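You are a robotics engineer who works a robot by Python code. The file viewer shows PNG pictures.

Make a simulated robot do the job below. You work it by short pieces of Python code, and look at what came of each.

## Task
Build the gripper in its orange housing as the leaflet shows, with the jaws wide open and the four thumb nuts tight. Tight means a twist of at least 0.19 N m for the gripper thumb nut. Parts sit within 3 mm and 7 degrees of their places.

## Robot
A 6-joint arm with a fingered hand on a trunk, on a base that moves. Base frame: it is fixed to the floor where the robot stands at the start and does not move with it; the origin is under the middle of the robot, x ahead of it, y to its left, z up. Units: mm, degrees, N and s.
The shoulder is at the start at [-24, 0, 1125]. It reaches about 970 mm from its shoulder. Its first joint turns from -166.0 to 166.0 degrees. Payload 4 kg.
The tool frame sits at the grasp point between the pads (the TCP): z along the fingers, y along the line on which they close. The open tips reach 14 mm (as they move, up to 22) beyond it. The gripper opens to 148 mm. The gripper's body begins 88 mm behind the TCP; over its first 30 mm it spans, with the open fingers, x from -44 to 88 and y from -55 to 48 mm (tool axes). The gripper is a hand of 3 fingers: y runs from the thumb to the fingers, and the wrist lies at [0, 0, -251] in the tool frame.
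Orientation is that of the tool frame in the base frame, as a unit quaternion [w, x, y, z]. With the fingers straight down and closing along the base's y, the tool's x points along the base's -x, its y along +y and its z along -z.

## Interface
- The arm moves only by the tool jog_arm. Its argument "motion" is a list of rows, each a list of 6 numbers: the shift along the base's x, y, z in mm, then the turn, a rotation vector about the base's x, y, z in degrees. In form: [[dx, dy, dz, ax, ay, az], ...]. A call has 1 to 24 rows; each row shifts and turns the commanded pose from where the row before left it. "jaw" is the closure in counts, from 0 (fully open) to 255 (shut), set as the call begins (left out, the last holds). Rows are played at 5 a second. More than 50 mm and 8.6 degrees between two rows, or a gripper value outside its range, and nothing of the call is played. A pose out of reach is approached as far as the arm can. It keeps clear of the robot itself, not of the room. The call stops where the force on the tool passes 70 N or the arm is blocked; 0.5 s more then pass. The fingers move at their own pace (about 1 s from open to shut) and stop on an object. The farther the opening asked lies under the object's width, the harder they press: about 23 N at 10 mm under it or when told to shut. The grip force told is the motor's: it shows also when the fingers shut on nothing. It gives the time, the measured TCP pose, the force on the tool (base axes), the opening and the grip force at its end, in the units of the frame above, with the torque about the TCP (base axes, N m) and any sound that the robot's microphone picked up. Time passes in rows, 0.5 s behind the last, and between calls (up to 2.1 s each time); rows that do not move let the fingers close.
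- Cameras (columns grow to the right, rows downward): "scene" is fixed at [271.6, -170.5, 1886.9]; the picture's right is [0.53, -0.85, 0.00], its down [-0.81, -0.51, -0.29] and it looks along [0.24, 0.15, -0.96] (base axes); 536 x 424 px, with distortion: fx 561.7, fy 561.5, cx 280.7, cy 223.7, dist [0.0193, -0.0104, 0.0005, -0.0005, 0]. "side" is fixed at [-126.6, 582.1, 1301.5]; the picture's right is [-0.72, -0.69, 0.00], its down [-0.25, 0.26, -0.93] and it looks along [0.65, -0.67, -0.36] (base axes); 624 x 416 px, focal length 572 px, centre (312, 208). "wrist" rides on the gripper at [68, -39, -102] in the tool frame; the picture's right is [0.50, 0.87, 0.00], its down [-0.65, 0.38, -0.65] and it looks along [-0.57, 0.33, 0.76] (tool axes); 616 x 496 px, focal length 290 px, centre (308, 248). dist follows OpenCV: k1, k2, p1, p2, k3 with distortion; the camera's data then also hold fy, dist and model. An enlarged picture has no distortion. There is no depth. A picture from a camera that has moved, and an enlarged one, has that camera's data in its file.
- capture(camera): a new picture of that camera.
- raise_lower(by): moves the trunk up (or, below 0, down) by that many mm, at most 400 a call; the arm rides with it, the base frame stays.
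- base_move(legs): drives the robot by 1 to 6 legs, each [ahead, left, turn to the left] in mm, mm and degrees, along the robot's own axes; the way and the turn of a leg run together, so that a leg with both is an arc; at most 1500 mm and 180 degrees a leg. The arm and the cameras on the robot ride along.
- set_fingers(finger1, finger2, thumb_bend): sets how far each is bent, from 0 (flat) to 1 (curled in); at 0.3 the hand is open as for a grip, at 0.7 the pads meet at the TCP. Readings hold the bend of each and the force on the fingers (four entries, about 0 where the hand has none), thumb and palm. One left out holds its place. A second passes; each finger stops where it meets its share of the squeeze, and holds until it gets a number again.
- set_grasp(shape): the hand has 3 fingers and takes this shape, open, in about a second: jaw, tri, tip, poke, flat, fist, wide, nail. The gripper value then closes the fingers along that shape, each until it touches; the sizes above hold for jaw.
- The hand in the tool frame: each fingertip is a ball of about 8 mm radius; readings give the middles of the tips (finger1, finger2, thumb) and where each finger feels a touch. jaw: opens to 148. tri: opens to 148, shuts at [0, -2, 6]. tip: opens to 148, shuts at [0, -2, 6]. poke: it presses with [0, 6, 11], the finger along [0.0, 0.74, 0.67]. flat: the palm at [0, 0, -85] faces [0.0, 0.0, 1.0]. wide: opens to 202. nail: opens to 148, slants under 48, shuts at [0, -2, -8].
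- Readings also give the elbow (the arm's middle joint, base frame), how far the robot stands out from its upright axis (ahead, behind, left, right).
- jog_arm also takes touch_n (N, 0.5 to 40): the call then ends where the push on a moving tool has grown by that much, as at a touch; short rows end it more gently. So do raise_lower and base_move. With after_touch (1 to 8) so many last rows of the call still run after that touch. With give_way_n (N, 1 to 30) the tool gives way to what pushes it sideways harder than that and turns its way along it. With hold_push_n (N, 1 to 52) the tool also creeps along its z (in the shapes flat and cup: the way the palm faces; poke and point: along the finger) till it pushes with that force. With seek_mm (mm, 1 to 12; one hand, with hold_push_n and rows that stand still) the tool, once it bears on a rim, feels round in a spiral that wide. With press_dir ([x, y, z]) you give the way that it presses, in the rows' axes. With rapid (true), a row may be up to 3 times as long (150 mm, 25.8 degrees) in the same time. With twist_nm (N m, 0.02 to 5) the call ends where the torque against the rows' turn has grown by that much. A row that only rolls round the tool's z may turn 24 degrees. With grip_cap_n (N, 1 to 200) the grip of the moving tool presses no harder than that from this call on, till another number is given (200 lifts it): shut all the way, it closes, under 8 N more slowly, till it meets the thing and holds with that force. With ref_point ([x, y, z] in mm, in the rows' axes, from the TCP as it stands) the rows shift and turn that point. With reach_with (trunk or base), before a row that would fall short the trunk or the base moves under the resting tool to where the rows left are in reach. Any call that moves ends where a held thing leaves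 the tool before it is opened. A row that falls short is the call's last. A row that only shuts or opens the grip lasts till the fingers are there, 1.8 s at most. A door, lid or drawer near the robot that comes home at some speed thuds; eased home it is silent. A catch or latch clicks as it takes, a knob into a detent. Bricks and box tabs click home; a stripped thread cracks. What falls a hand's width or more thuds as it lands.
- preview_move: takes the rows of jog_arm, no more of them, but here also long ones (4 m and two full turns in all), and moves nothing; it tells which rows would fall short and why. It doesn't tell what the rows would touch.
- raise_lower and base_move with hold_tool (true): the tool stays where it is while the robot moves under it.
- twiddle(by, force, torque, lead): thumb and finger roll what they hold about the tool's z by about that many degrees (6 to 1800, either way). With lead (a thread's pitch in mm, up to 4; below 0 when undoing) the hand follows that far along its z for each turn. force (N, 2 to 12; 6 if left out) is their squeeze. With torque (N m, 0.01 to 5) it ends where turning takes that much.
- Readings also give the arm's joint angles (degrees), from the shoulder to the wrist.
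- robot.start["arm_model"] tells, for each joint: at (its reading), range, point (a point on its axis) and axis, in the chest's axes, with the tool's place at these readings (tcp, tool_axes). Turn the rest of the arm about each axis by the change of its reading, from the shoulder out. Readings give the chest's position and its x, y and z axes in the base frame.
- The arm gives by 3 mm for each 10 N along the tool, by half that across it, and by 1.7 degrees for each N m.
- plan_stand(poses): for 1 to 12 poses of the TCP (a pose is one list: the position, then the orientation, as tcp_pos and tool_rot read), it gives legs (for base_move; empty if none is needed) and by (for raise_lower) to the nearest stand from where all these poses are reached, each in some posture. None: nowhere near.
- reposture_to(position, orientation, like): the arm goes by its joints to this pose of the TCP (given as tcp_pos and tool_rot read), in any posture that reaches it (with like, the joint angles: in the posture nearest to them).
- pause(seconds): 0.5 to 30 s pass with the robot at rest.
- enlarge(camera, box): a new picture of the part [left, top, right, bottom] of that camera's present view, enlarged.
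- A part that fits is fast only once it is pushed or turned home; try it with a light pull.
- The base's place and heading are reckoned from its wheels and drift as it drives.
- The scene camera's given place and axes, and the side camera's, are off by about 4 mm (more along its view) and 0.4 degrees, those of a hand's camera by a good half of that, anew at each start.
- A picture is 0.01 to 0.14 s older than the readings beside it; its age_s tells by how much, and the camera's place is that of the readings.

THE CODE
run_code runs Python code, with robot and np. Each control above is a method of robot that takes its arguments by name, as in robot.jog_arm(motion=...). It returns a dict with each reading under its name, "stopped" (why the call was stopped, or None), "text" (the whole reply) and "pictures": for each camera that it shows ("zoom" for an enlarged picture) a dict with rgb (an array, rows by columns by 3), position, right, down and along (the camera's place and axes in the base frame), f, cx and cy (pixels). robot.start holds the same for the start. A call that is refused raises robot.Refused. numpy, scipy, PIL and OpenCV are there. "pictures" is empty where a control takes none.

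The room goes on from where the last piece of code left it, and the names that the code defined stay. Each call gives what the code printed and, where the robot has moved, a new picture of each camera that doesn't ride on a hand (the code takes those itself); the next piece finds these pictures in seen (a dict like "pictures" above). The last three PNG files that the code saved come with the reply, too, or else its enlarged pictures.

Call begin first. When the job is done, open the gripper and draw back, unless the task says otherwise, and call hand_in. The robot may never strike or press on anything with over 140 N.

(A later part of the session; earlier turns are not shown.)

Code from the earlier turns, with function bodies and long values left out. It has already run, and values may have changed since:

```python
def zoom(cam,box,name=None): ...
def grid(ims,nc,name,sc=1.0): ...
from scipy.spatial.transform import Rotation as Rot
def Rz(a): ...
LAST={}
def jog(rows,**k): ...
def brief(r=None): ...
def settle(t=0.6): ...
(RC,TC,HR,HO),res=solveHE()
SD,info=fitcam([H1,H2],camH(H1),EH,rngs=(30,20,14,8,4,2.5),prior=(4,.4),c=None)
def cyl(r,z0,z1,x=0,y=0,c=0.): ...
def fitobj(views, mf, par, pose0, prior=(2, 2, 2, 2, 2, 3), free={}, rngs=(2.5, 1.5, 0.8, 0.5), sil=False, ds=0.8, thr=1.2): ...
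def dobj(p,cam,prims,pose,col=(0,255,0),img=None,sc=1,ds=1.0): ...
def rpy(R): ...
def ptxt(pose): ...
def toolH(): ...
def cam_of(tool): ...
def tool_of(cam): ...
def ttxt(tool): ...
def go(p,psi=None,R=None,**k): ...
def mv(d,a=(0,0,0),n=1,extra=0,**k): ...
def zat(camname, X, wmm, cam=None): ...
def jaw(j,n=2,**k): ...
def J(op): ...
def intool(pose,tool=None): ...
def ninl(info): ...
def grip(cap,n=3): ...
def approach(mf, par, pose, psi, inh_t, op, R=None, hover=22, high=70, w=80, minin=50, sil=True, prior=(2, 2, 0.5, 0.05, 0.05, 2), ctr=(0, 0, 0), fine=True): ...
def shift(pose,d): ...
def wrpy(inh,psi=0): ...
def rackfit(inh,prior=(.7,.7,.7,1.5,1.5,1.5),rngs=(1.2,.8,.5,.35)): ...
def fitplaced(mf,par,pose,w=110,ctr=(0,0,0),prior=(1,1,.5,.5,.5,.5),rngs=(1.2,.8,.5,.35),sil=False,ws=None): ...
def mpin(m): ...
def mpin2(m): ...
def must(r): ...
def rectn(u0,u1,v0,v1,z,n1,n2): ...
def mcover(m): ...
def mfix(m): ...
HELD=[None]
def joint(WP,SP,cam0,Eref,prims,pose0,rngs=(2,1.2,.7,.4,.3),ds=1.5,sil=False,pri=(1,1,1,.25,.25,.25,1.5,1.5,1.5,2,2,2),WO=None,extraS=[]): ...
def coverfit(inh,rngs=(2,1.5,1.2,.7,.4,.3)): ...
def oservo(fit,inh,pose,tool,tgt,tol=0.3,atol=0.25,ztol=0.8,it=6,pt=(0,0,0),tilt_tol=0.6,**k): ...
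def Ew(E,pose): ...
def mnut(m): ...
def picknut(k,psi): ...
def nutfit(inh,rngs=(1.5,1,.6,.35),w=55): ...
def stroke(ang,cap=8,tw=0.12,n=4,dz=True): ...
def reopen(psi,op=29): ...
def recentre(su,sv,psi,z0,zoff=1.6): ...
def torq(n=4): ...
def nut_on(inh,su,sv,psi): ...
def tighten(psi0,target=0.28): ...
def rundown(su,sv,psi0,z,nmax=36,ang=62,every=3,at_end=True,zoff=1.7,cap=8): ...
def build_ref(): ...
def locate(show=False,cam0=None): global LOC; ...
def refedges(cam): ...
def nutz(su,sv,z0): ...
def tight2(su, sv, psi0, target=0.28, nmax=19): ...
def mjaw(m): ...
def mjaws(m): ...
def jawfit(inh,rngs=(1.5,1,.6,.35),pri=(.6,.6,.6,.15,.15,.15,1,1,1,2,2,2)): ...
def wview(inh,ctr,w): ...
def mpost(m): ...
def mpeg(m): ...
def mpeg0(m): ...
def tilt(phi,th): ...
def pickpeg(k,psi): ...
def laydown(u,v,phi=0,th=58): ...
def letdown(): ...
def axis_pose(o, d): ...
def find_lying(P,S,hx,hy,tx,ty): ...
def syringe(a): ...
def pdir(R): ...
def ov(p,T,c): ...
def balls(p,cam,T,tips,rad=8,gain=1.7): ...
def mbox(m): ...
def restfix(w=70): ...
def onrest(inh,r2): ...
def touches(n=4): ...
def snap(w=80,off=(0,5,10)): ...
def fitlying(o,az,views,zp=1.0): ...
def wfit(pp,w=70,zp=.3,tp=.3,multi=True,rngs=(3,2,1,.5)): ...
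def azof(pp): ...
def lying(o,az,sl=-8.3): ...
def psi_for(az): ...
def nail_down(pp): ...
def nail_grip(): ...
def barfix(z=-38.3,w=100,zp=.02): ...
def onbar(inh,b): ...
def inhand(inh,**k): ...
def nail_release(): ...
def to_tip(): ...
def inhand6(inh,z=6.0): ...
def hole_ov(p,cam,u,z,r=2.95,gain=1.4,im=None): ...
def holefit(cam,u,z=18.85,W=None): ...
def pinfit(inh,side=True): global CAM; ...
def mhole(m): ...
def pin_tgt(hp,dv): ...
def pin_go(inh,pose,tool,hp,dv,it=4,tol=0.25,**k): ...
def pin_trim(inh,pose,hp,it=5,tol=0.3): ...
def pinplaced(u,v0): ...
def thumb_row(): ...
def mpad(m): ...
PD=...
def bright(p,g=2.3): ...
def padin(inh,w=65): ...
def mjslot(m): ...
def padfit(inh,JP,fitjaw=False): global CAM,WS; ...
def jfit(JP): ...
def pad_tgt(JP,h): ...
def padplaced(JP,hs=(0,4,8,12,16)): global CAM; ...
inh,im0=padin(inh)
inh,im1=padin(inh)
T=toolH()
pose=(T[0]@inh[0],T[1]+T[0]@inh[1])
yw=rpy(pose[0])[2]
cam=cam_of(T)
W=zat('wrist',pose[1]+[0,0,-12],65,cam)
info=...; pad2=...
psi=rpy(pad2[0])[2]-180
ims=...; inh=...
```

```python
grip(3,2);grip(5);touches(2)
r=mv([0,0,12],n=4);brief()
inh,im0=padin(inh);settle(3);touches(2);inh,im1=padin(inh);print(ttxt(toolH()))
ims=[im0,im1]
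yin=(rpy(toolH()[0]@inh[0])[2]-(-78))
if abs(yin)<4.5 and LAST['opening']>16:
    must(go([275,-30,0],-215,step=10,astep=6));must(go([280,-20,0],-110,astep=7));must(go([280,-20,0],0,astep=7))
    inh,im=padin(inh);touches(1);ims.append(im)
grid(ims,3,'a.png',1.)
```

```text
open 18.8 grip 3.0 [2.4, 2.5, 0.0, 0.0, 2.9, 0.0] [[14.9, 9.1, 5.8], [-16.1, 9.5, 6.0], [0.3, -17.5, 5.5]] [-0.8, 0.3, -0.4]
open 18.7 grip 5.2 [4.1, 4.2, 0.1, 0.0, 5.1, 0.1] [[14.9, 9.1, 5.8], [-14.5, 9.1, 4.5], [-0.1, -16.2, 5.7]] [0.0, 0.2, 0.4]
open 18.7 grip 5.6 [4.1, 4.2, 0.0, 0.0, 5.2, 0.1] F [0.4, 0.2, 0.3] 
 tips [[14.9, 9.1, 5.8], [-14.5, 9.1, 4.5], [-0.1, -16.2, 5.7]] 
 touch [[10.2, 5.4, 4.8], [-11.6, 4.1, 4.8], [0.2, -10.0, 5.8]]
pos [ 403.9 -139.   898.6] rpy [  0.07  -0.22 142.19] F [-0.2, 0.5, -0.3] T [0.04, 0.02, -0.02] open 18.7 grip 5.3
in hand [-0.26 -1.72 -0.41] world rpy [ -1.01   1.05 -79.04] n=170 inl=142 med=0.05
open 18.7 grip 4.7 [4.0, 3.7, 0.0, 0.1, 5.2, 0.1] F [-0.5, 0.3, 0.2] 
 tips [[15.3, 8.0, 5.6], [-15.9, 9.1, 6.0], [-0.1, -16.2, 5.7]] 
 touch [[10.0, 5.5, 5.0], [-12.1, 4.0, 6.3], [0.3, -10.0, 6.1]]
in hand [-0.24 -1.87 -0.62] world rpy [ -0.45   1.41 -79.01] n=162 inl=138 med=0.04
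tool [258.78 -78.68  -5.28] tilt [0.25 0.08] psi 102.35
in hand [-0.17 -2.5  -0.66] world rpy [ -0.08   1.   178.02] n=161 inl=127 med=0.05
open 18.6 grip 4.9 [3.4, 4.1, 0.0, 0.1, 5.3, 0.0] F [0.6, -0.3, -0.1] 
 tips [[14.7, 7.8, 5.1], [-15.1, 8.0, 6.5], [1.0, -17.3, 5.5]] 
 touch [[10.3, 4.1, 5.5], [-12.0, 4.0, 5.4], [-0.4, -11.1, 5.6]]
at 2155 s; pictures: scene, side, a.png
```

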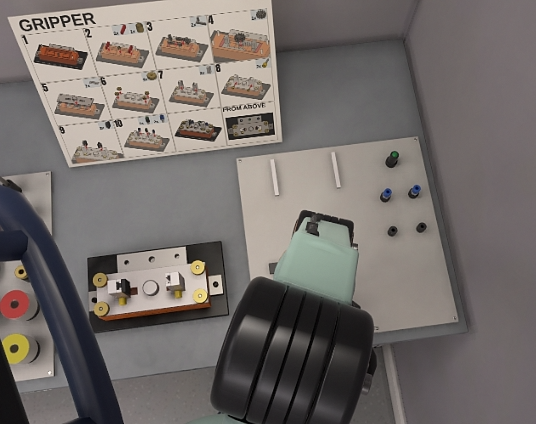

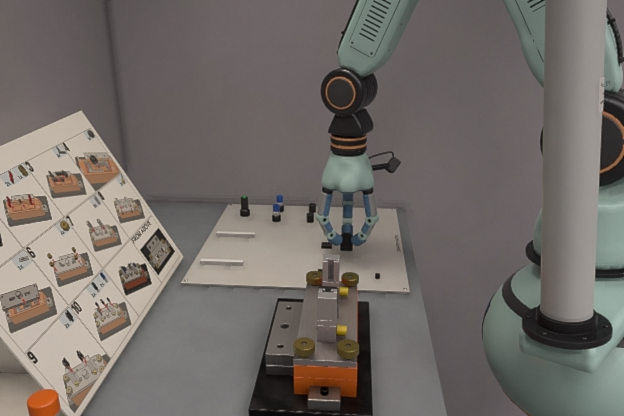

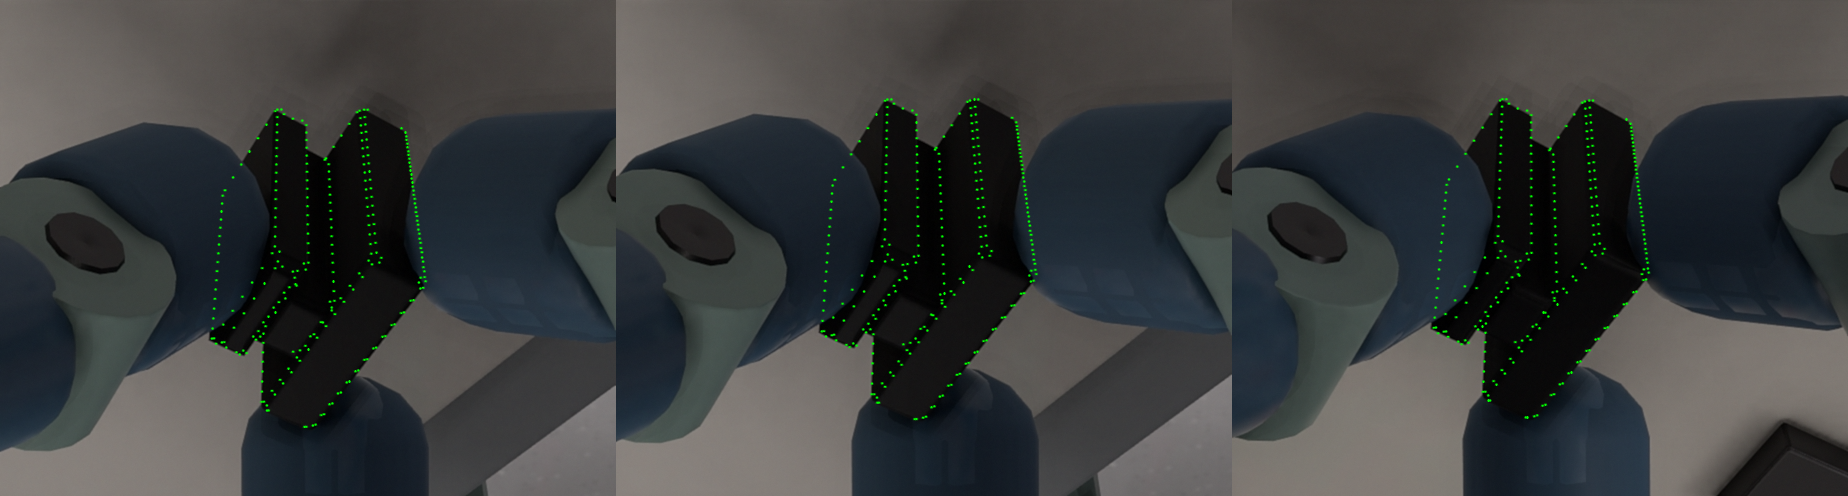

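```python
must(go([260,-10,125],0,step=18));must(go([33,0,122],0,step=18));must(go([33,0,109],0,step=5,touch_n=2))
print(LAST['opening'],LAST['finger forces'],LAST.get('touch'))
inh,_=padin(inh)
JR=(Rz(180),np.array([47.5,0.5,68.0]))
inh,pose,tool,ims=padfit(inh,JR)
JR,imj=jfit(JR)
def pad_tgt(JP,h): return (JP[0],JP[1]+JP[0]@[11.45,0,PD['H']+h])
JRt=(Rz(rpy(JR[0])[2]),JR[1])
inh,pose,tool,ims=oservo(lambda i:padfit(i,JR),inh,pose,tool,pad_tgt(JRt,2.5),tol=0.3,atol=0.8,ztol=1,it=4,pt=(-4,0,-PD['H']),tilt_tol=0.9,touch_n=2)
grid(imj+ims,2,'a.png',1.3)
```

```text
19.4 [2.1, 2.7, 0.0, 0.0, 3.9, 0.1] [[10.3, 5.5, 5.0], [-12.1, 2.8, 6.1], [0.3, -10.0, 6.8]]
in hand [-0.59 -2.01 -0.85] world rpy [  0.28   1.56 176.54] n=161 inl=132 med=0.06
tool [ 31.86   0.06 108.76] tilt [ 0.17 -0.03] psi 0.47 | pad t=[ 33.83   0.76 109.77] rpy=[  0.13   1.6  176.55] n=417 inl=360 med=0.08 bottom in jaw [12.85 -0.15 11.98] 860
jaw t=[46.72  0.58 68.2 ] rpy=[  -0.04    0.04 -179.69] n=288 inl=261 med=0.06
tool [33.48 -0.56 99.3 ] tilt [0.03 1.46] psi 4.11 | pad t=[ 35.58   0.3  100.59] rpy=[  0.65   0.17 179.77] n=416 inl=327 med=0.10 bottom in jaw [11.06  0.55  2.6 ] 814
tool [33.63 -0.49 98.6 ] tilt [0.43 1.64] psi 4.46 | pad t=[35.6   0.59 99.59] rpy=[  0.64   0.05 179.93] n=395 inl=312 med=0.08 bottom in jaw [11.09  0.26  1.61] 810
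tool [33.49 -0.45 99.77] tilt [1.07 1.53] psi 4.62 | pad t=[ 35.4    0.67 100.73] rpy=[  -0.03    0.17 -179.77] n=410 inl=319 med=0.09 bottom in jaw [11.22 -0.17  2.75] 813
at 2164 s; pictures: scene, side, a.png
```

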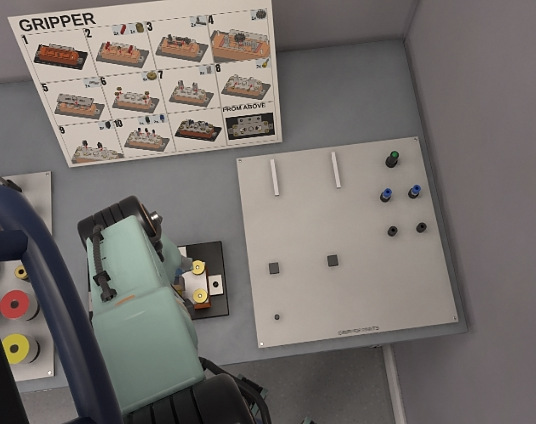

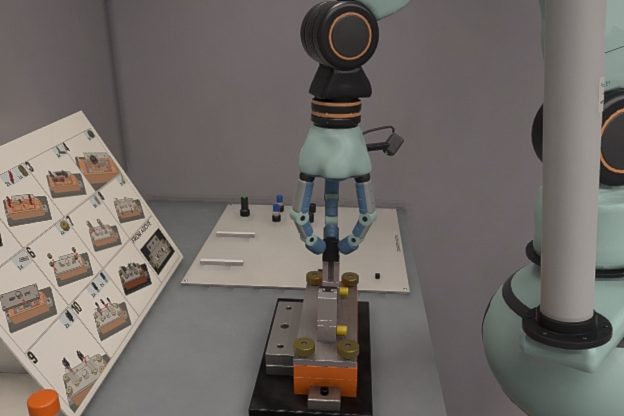

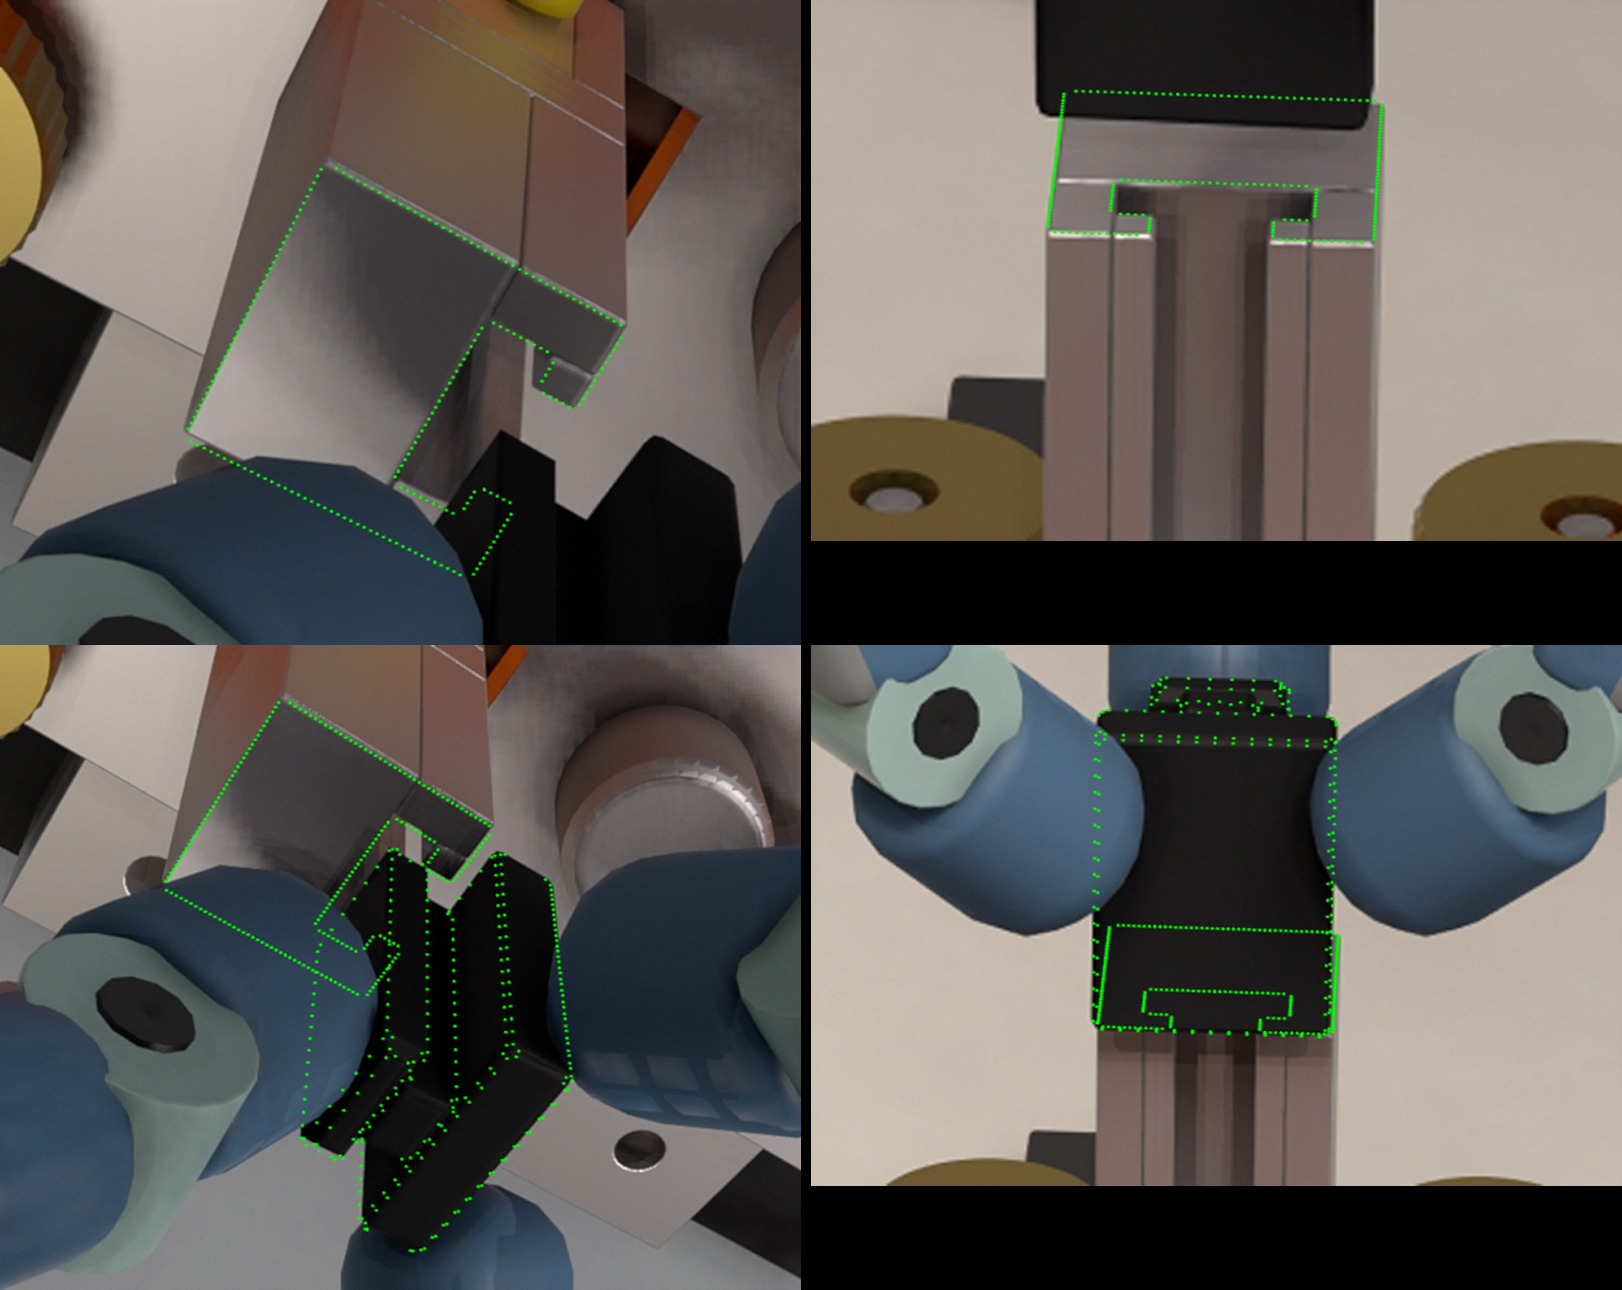

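```python
r=mv([-0.2,0,-6],n=10,touch_n=2);brief();print(r['finger forces'],r.get('touch'))
inh,pose,tool,ims=padfit(inh,JR)
if not r['stopped']:
    r=mv([0,0,-8],n=10,touch_n=3);brief();print(r['finger forces'],r.get('touch'))
    inh,pose,tool,ims=padfit(inh,JR)
grid(ims,2,'a.png',1.3)
```

```text
pos [ 320.4   83.9 1000.3] rpy [ 1.36 -0.92 44.29] F [0.7, 0.2, 1.6] T [0.0, 0.01, 0.03] open 16.4 grip 4.0 STOP:stopped in row 9: the force on the tool changed by as much as was asked; the commanded pose now lies on the row's line, as far along as the tool got
[1.5, 2.1, 0.0, 0.1, 2.9, 0.0] [[7.7, 5.9, 5.2], [-11.6, 2.9, 4.9], [-1.2, -10.5, 5.9]]
tool [33.47  0.04 96.37] tilt [1.02 1.51] psi 4.62 | pad t=[35.64  1.65 97.15] rpy=[ -0.9    0.27 178.8 ] n=316 inl=187 med=0.17 bottom in jaw [10.92 -1.59 -0.83] 792
at 2166 s; pictures: scene, side, a.png
```

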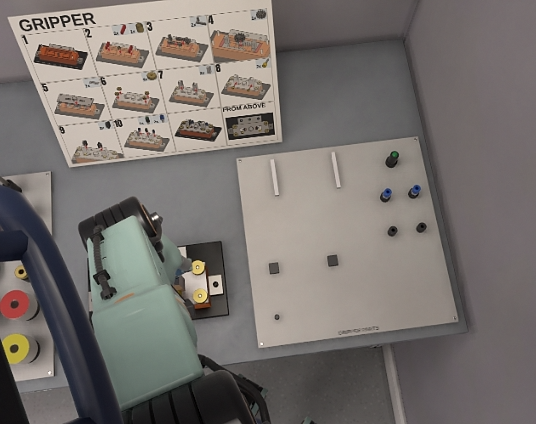

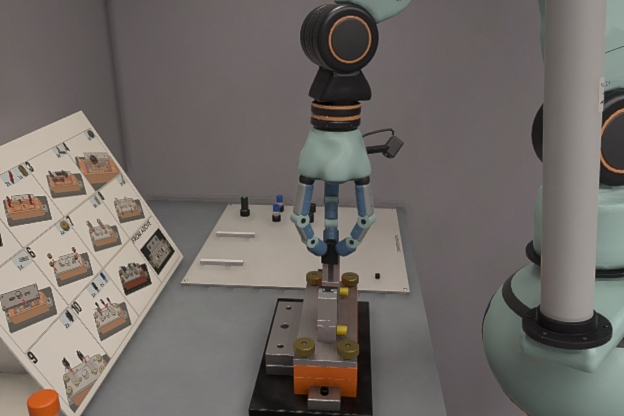

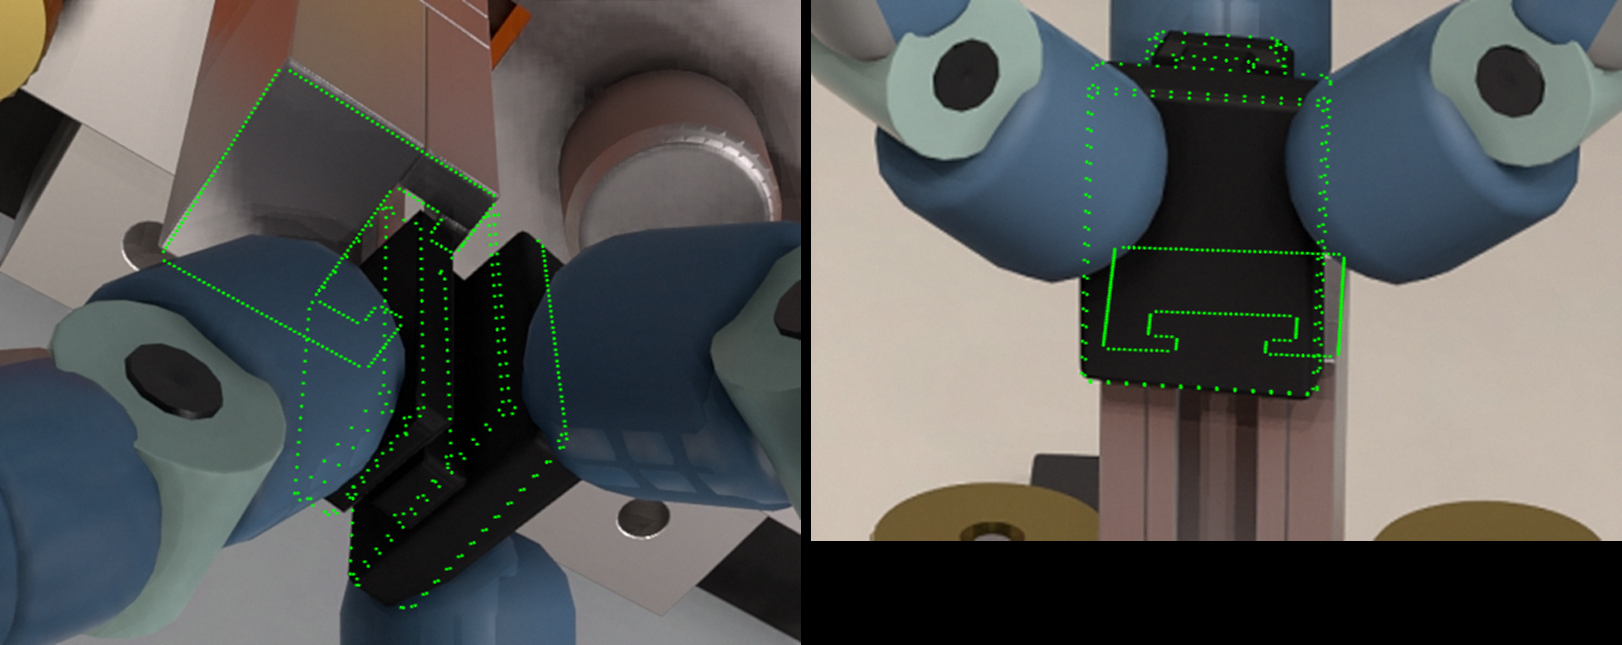

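```python
W,S=WS;best=None
for dy in (-20,-15,-10,-5):
    for du,dv in((0,0),(-1.5,0),(0,-1.2),(-1.5,-1.2)):
        q,_,info=fitobj([(W,CAM),(S,SD)],mpad,PD,(Rz(dy)@pose[0],pose[1]+[du,dv,0.8]),prior=(1.5,1.5,1,2,2,4),sil=True,rngs=(2,1.2,.6,.35),ds=.8)
        if best is None or ninl(info)>best[0]: best=(ninl(info),q,info)
q=best[1];print(ptxt(q),best[2],JR[0].T@(shift(q,[0,0,-PD['H']])[1]-JR[1]),intool(q,tool)[1],LAST['fingertips'])
grid([dobj(bright(W,2),CAM,mpad(PD),q,ds=1.5),dobj(bright(S,2),SD,mpad(PD),q,ds=1.5)],2,'a.png',1.3)
```

```text
t=[34.31  1.65 97.69] rpy=[  0.41  -0.02 169.83] n=211 inl=178 med=0.06 [12.45 -0.93 -0.3 ] [-1.56 -0.93 -1.32] [[12.2, 6.9, 4.8], [-14.7, 7.7, 5.1], [-0.1, -14.2, 5.1]]
at 2166 s; pictures: a.png
```

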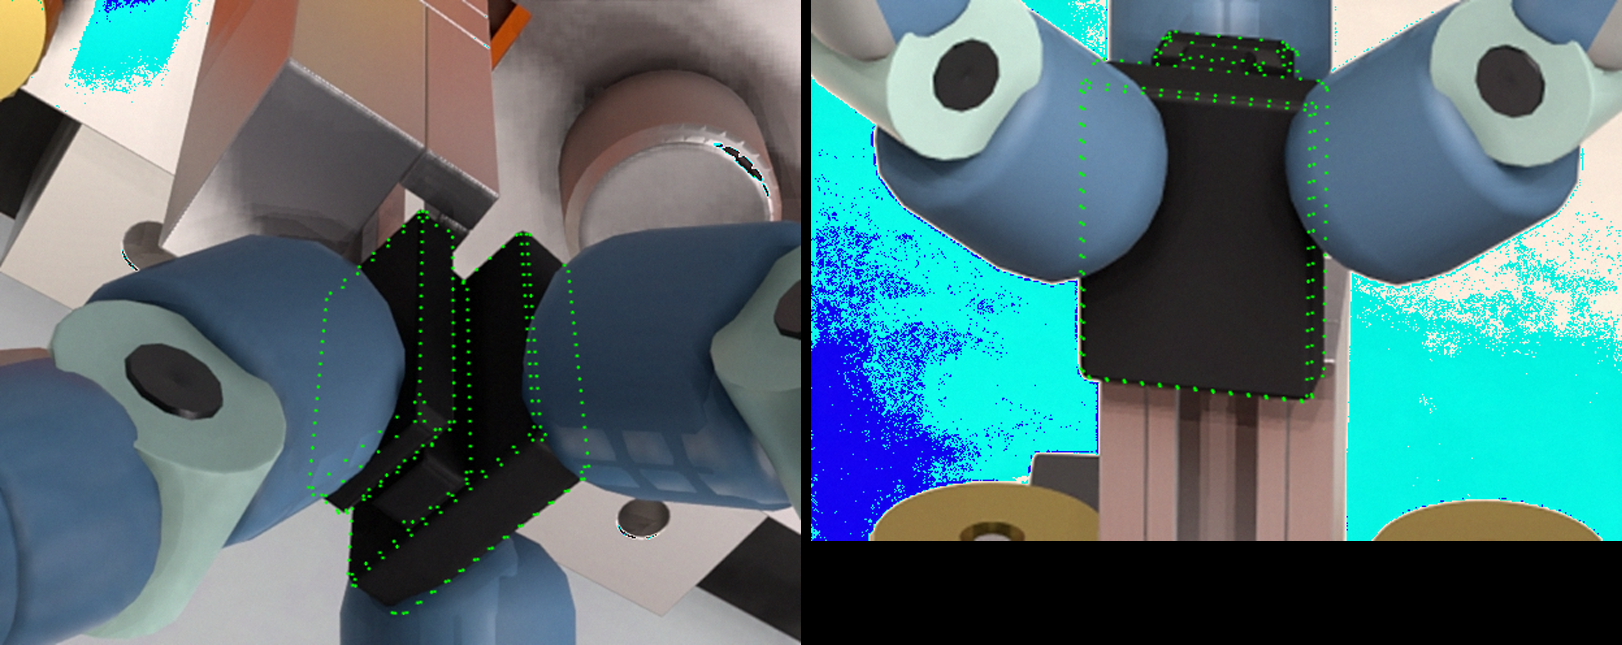

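```python
def bright(p,g=2.3): q=dict(p);q['rgb']=np.clip(p['rgb'].astype(float)*g,0,255).astype(np.uint8);return q
def padfit2(inh,JP,yaws=(0,-5,-10,4)):
    HELD[0]=(mpad(PD),inh)
    cam=locate();tool=tool_of(cam);pose=(tool[0]@inh[0],tool[1]+tool[0]@inh[1]);X=shift(pose,[-3,0,-22])[1]
    W=zat('wrist',X,70,cam);S=zat('side',X,75);best=None
    for dy in yaws:
        c=tool[1]+tool[0]@[0,-4,0];p0=(Rz(dy)@pose[0],c+Rz(dy)@(pose[1]-c))
        q,_,info=fitobj([(W,cam),(S,SD)],mpad,PD,p0,prior=(1,1,.6,1.5,1.5,3),sil=True,rngs=(1.8,1,.6,.35),ds=.7)
        sc=ninl(info)/float(info.split()[0][2:])+ninl(info)/2000.
        if best is None or sc>best[0]: best=(sc,q,info)
    pose=best[1];inh=intool(pose,tool);global CAM,WS;CAM=cam;WS=(W,S)
    b=JP[0].T@(shift(pose,[0,0,-PD['H']])[1]-JP[1])
    print(ttxt(tool),'| pad',ptxt(pose),best[2],'bottom in jaw',b,LAST['opening'],LAST['finger forces'])
    ims=[]
    for p,c in((W,cam),(S,SD)):
        q=bright(p,1.5);q['rgb']=dobj(q,c,mjslot(0),JP,ds=1);ims.append(dobj(q,c,mpad(PD),pose,ds=1.5))
    return inh,pose,tool,ims
def pad_corr(pose,tool,JP,h,gy=1.):
    tg=pad_tgt((Rz(rpy(JP[0])[2]),JP[1]),h);pt=np.array([-5,0,-PD['H']]);P=pose[1]+pose[0]@pt;e=tg[1]+tg[0]@pt-P
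    a=Rot.from_matrix(tg[0]@pose[0].T).as_rotvec(degrees=True);a[:2]=0;a*=gy
    return e,a,e-np.cross(np.radians(a),P-tool[1])
pose=q;inh=intool(pose,tool)
e,a,m=pad_corr(pose,tool,JR,1.3);print(e,a,m)
rows=[list(HR@[0,0,1.8])+[0,0,0]]+[list(HR@([m[0]/2,m[1]/2,0]))+list(HR@a/2)]*2
r=jog(rows);brief()
inh,pose,tool,ims=padfit2(inh,JR)
print(pad_corr(pose,tool,JR,1.3))
grid(ims,2,'a.png',1.3)
```

```text
[ 1.09 -0.02  1.61] [ 0.    0.   10.48] [ 1.18 -1.06  1.61]
pos [ 319.    83.5 1000.8] rpy [ 1.37 -0.84 55.17] F [-0.3, -0.3, -0.8] T [0.01, -0.01, -0.02] open 17.1 grip 3.6
tool [34.79 -1.39 97.31] tilt [1.01 1.44] psi 15.43 | pad t=[35.83  0.29 98.58] rpy=[  -0.41   -1.51 -179.59] n=246 inl=204 med=0.08 bottom in jaw [11.67  0.02  0.6 ] 17.1 [1.0, 1.5, 0.0, 0.0, 2.2, 0.0]
(array([0.22, 0.01, 0.84]), array([ 0.  ,  0.  , -0.09]), array([0.22, 0.02, 0.84]))
at 2167 s; pictures: scene, side, a.png
```

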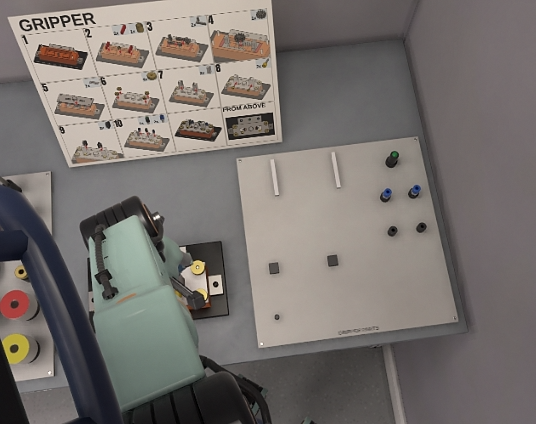

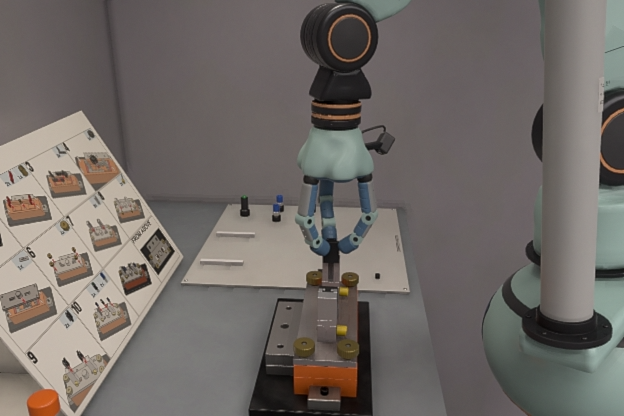

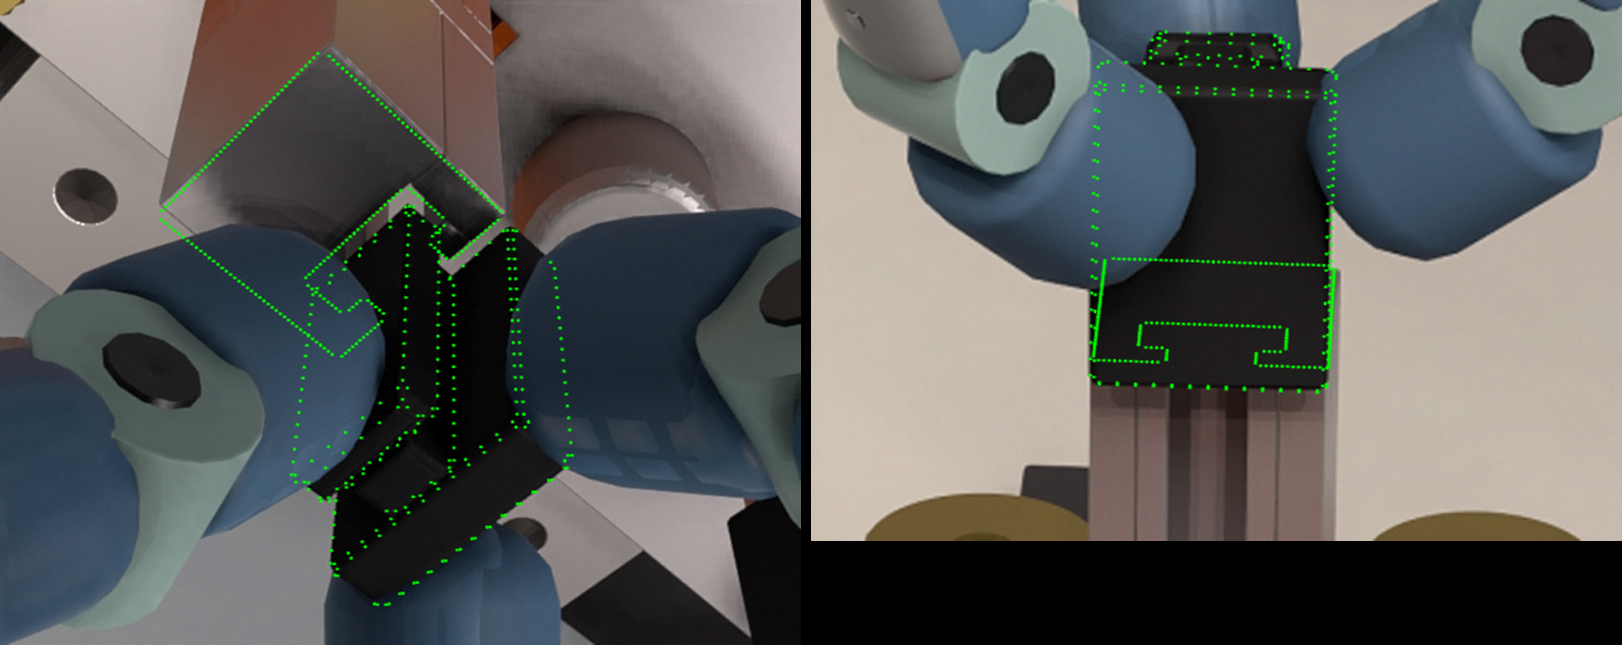

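```python
r=mv([0.15,-0.1,-6],n=5,touch_n=2);brief();print(r['finger forces'],r.get('touch'))
inh,pose,tool,ims=padfit2(inh,JR)
if not r['stopped']:
    r=mv([0,0,-6.5],n=6,touch_n=2.5);brief();print(r['finger forces'],r.get('touch'))
    inh,pose,tool,ims=padfit2(inh,JR)
grid(ims,2,'a.png',1.3)
```

```text
pos [320.3  82.7 993.7] rpy [ 1.32 -0.94 55.02] F [0.2, 0.3, 0.2] T [-0.04, 0.01, 0.0] open 15.7 grip 3.1
[1.4, 1.2, 0.1, 0.1, 1.2, 0.0] [[7.1, 6.0, 4.8], [-12.3, 2.6, 4.8], [-1.5, -8.4, 4.5]]
tool [34.82 -1.26 91.61] tilt [0.99 1.47] psi 15.38 | pad t=[34.99  1.18 92.71] rpy=[  0.5    0.02 175.31] n=209 inl=184 med=0.07 bottom in jaw [11.73 -0.4  -5.27] 15.7 [1.4, 1.2, 0.1, 0.1, 1.2, 0.0]
pos [318.7  82.1 988.7] rpy [ 1.32 -0.94 55.02] F [0.0, 0.5, 0.5] T [0.01, 0.01, -0.03] open 15.3 grip 3.2
[1.3, 1.5, 0.1, 0.0, 1.9, 0.0] [[7.0, 3.9, 4.8], [-10.8, 2.6, 4.9], [-1.0, -7.9, 4.7]]
tool [34.65 -1.39 85.02] tilt [1.01 1.47] psi 15.36 | pad t=[35.83  1.22 86.46] rpy=[  0.69   2.04 169.56] n=208 inl=175 med=0.08 bottom in jaw [  9.92  -0.14 -11.51] 15.3 [1.3, 1.5, 0.1, 0.0, 1.9, 0.0]
at 2170 s; pictures: scene, side, a.png
```

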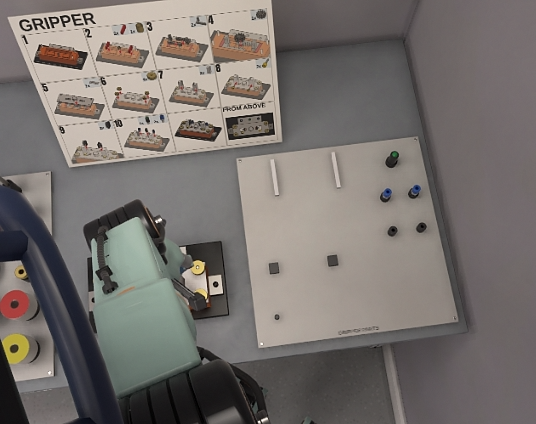

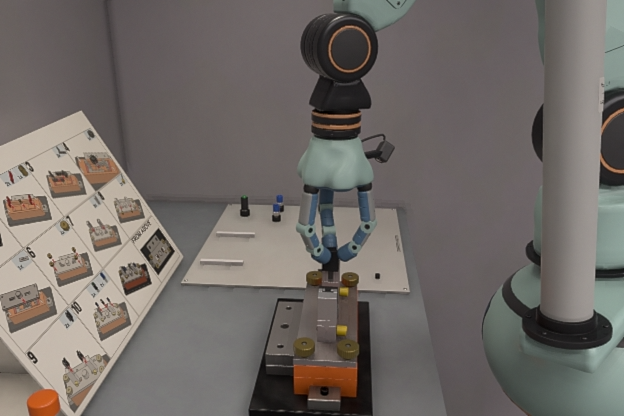

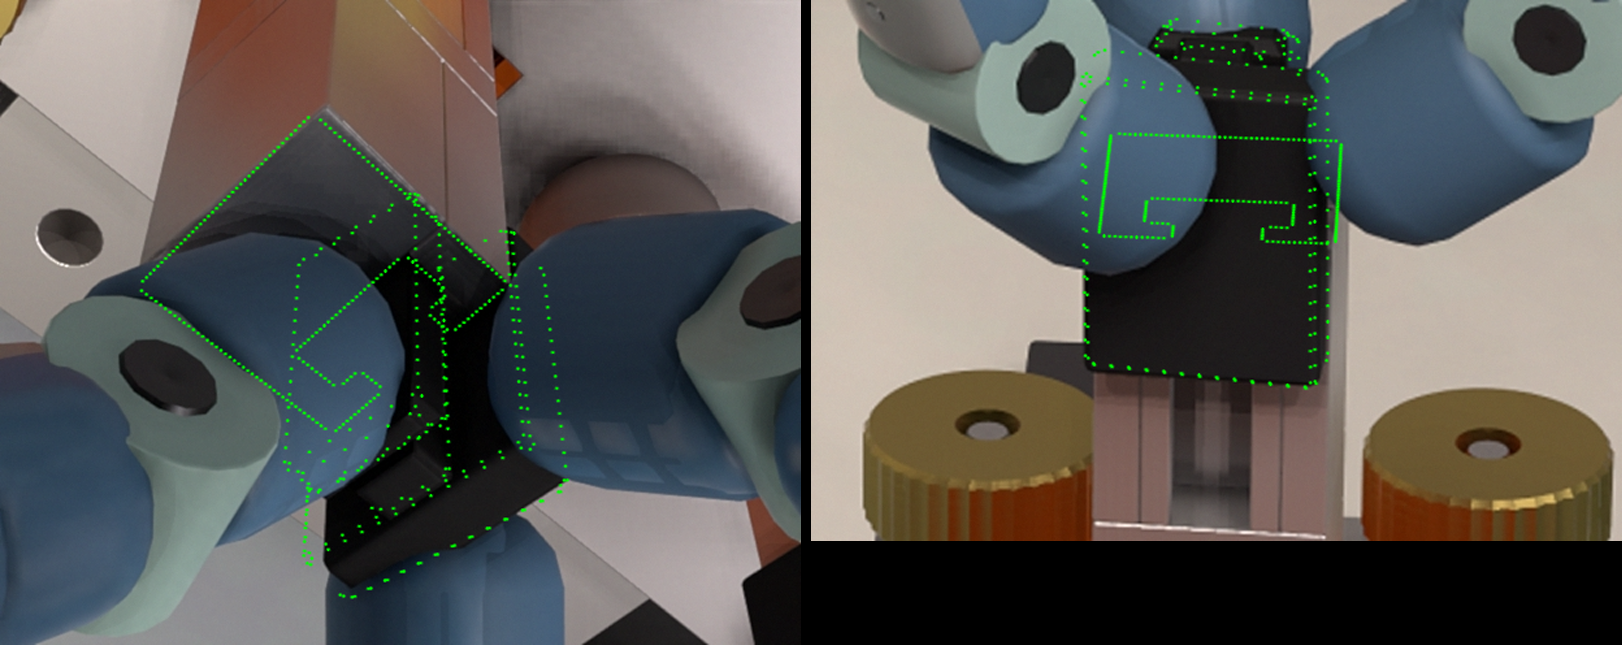

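```python
jaw(255,2,grip_cap_n=1.2)
for op in(21,26,34): r=jaw(J(op),3);print(op,r['opening'],r['contact_force'],r.get('sound'))
settle(1);HELD[0]=None
must(mv([0,0,22],[0,0,-15],n=4))
q,ims=padplaced(JR)
JR2,imj=jfit(JR)
grid(ims,2,'a.png',1.3)
```

```text
21 20.6 [0.3, 0.6, 0.5] None
26 26.4 [-0.6, -0.5, 0.9] None
34 34.2 [-0.1, 0.0, -0.5] None
pad t=[35.26  0.83 68.35] rpy=[ -0.05   0.56 176.48] n=449 inl=388 med=0.07 in jaw [11.45 -0.31  0.16]
jaw t=[46.85  0.25 67.89] rpy=[ -0.04   0.51 177.5 ] n=362 inl=325 med=0.07
at 2176 s; pictures: scene, side, a.png
```

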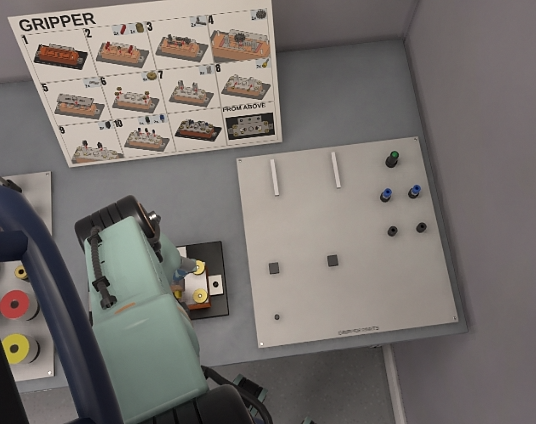

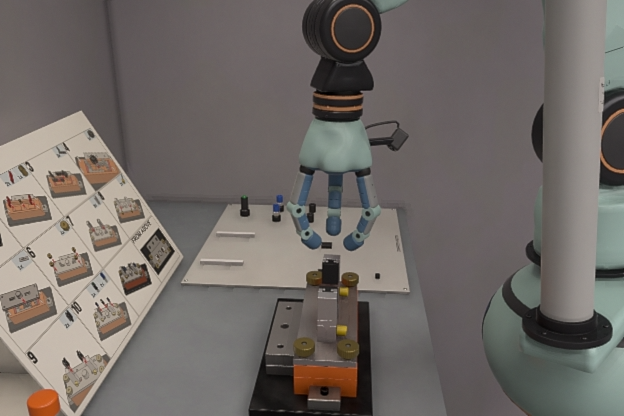

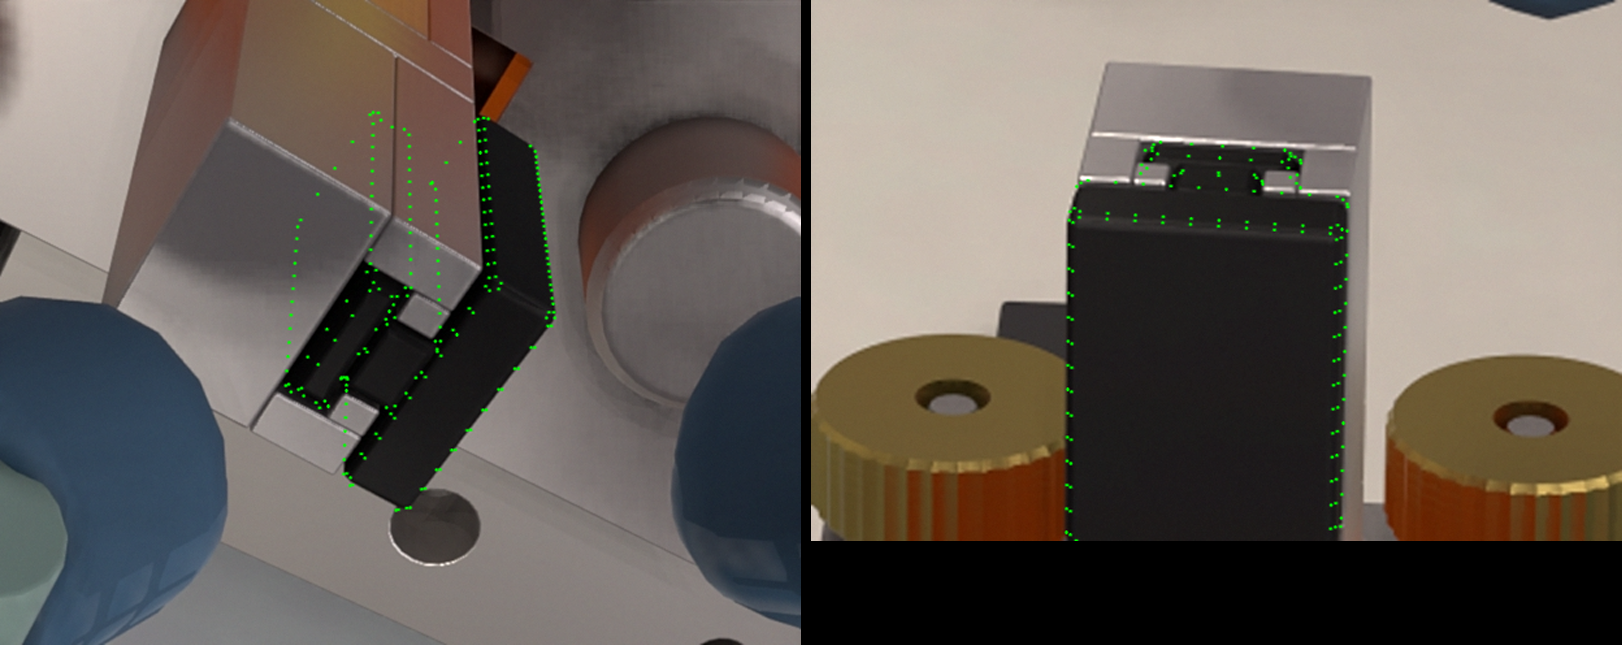

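```python
must(mv([10,0,20],n=2));must(go([250,60,120],-60));must(go([469,199,45],-150));jaw(J(50),2,grip_cap_n=200)
cam=cam_of(toolH());WL=(zat('wrist',[469.5,199.5,-20],60,cam),cam);SL=zat('side',[469.5,199.5,-22],60)
must(go([445,129.5,40],-150))
cam=cam_of(toolH());WB=(zat('wrist',[445,129.5,-25],60,cam),cam);SB=zat('side',[445,129.5,-25],60)
z2=zoom('scene',[138,110,172,137])
grid([bright(p,1.7)['rgb'] for p in (WL[0],SL,z2,WB[0],SB)],3,'a.png',1.)
```

```text
at 2185 s; pictures: scene, side, a.png
```

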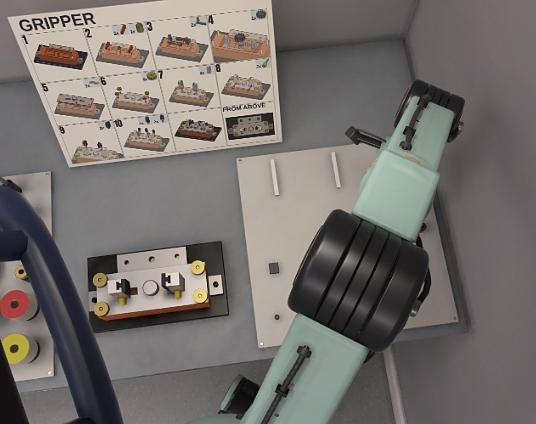

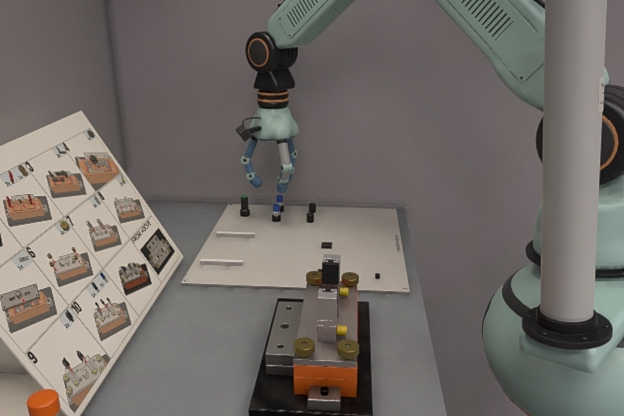

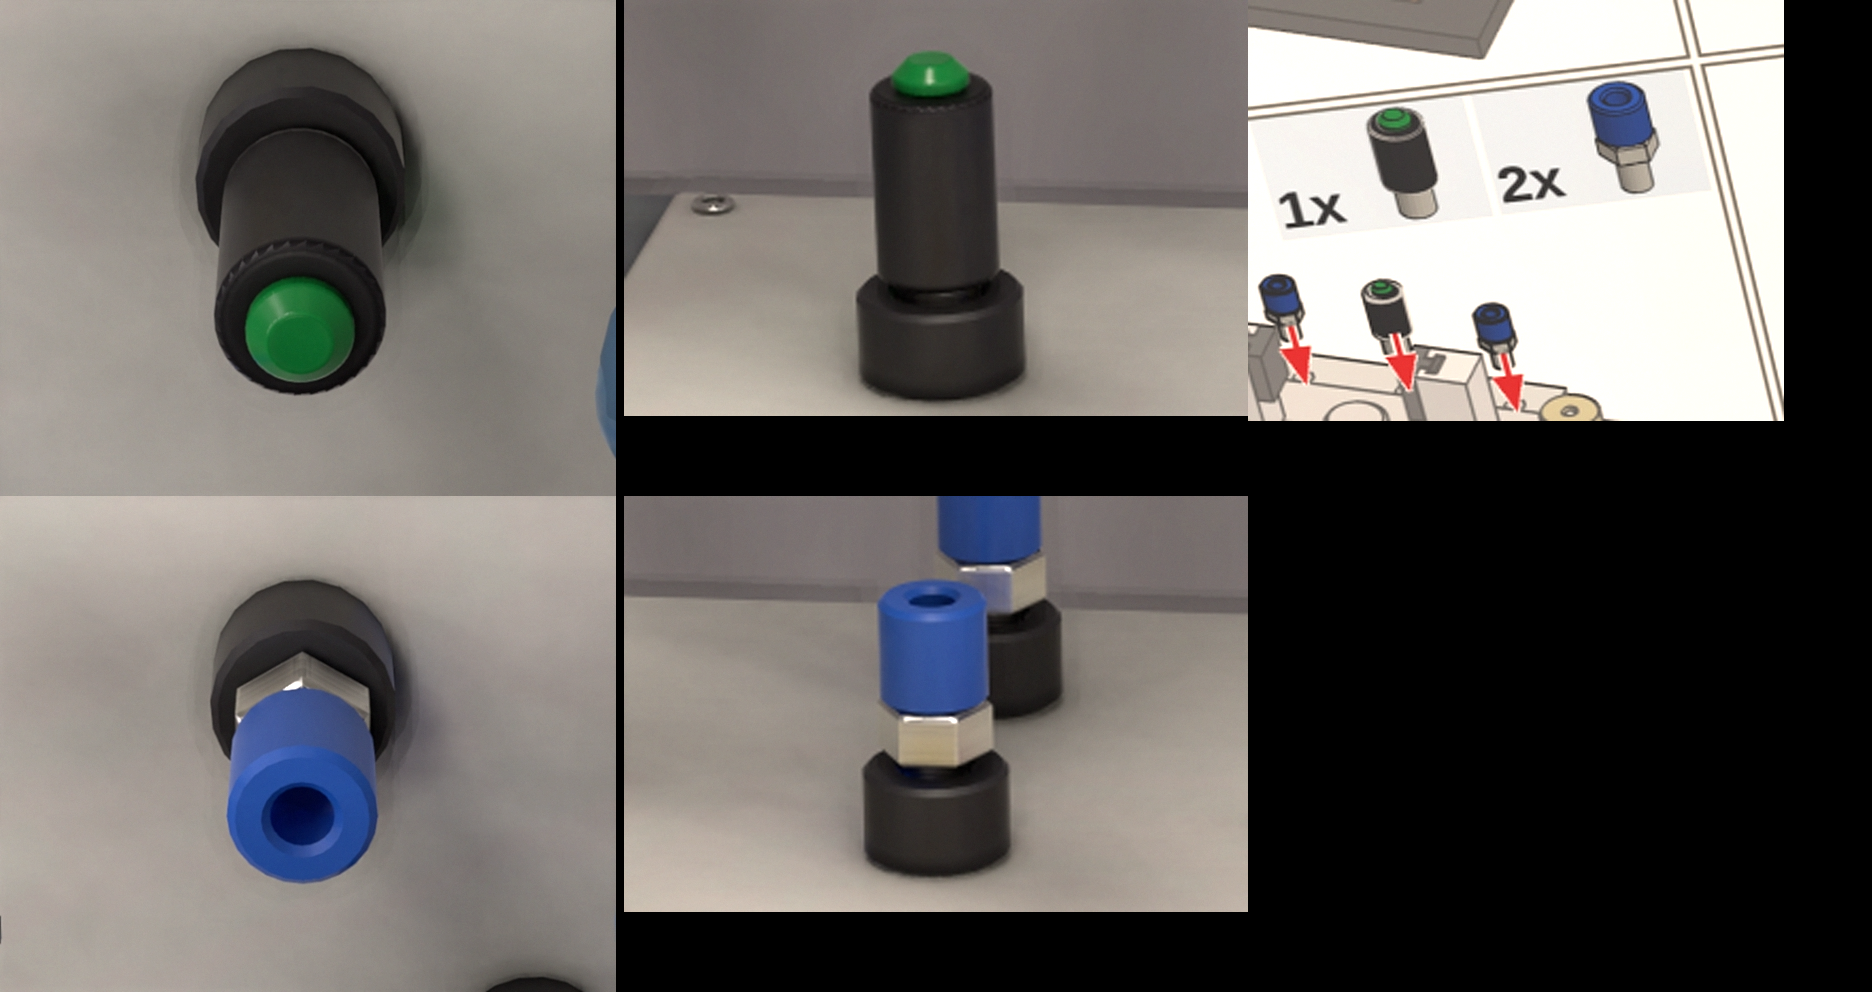

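```python
def mled(m): return [cyl(m['r'],-m['h'],0,c=.8),cyl(m['rs'],-m['h']-m['L'],-m['h']+.5,c=.6),cyl(4.4,-.2,1.2,c=0.)]
def mled0(m): return [cyl(m['r'],-m['h'],0,c=.8),cyl(4.4,-.2,1.2,c=0.)]
def mblue0(m): return [cyl(m['r'],-m['h'],0,c=.8)]
LD=dict(r=7.,h=24.,rs=5.,L=12.);BL=dict(r=6.,h=13.,rs=3.5,L=12.,hx=6.)
pl,LD,info=fitobj([WL,(SL,SD)],mled0,LD,(np.eye(3),np.array([469.5,199.5,-6.5])),prior=(2,2,1.5,.1,.1,.01),free=dict(r=.5,h=2),rngs=(2.5,1.5,.8,.4),sil=True,ds=.5);print(ptxt(pl),LD,info)
pb,BL,info=fitobj([WB,(SB,SD)],mblue0,BL,(np.eye(3),np.array([445,129.5,-11.2])),prior=(2,2,1,.1,.1,.01),free=dict(r=.5,h=1),rngs=(2,1.5,.8,.4),sil=True,ds=.5);print(ptxt(pb),BL,info)
z2=zoom('scene',[234,110,266,135]);z3=zoom('scene',[178,112,216,142])
grid([dobj(bright(WL[0],1.7),WL[1],mled0(LD),pl,ds=1.2),dobj(bright(SL,1.7),SD,mled0(LD),pl,ds=1.2),bright(z2,1.6)['rgb'],dobj(bright(WB[0],1.5),WB[1],mblue0(BL),pb,ds=1.2),dobj(bright(SB,1.5),SD,mblue0(BL),pb,ds=1.2),bright(z3,1.6)['rgb']],3,'a.png',1.)
```

```text
t=[468.38 199.35  -4.6 ] rpy=[-0.03  0.01 -0.  ] {'r': np.float64(7.815132777200221), 'h': np.float64(25.656970839205858), 'rs': 5.0, 'L': 12.0} n=369 inl=306 med=0.06
t=[444.66 130.69 -11.68] rpy=[-0.  0. -0.] {'r': np.float64(6.323202727656325), 'h': np.float64(13.484499207026323), 'rs': 3.5, 'L': 12.0, 'hx': 6.0} n=57 inl=45 med=0.08
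at 2185 s; pictures: a.png
```

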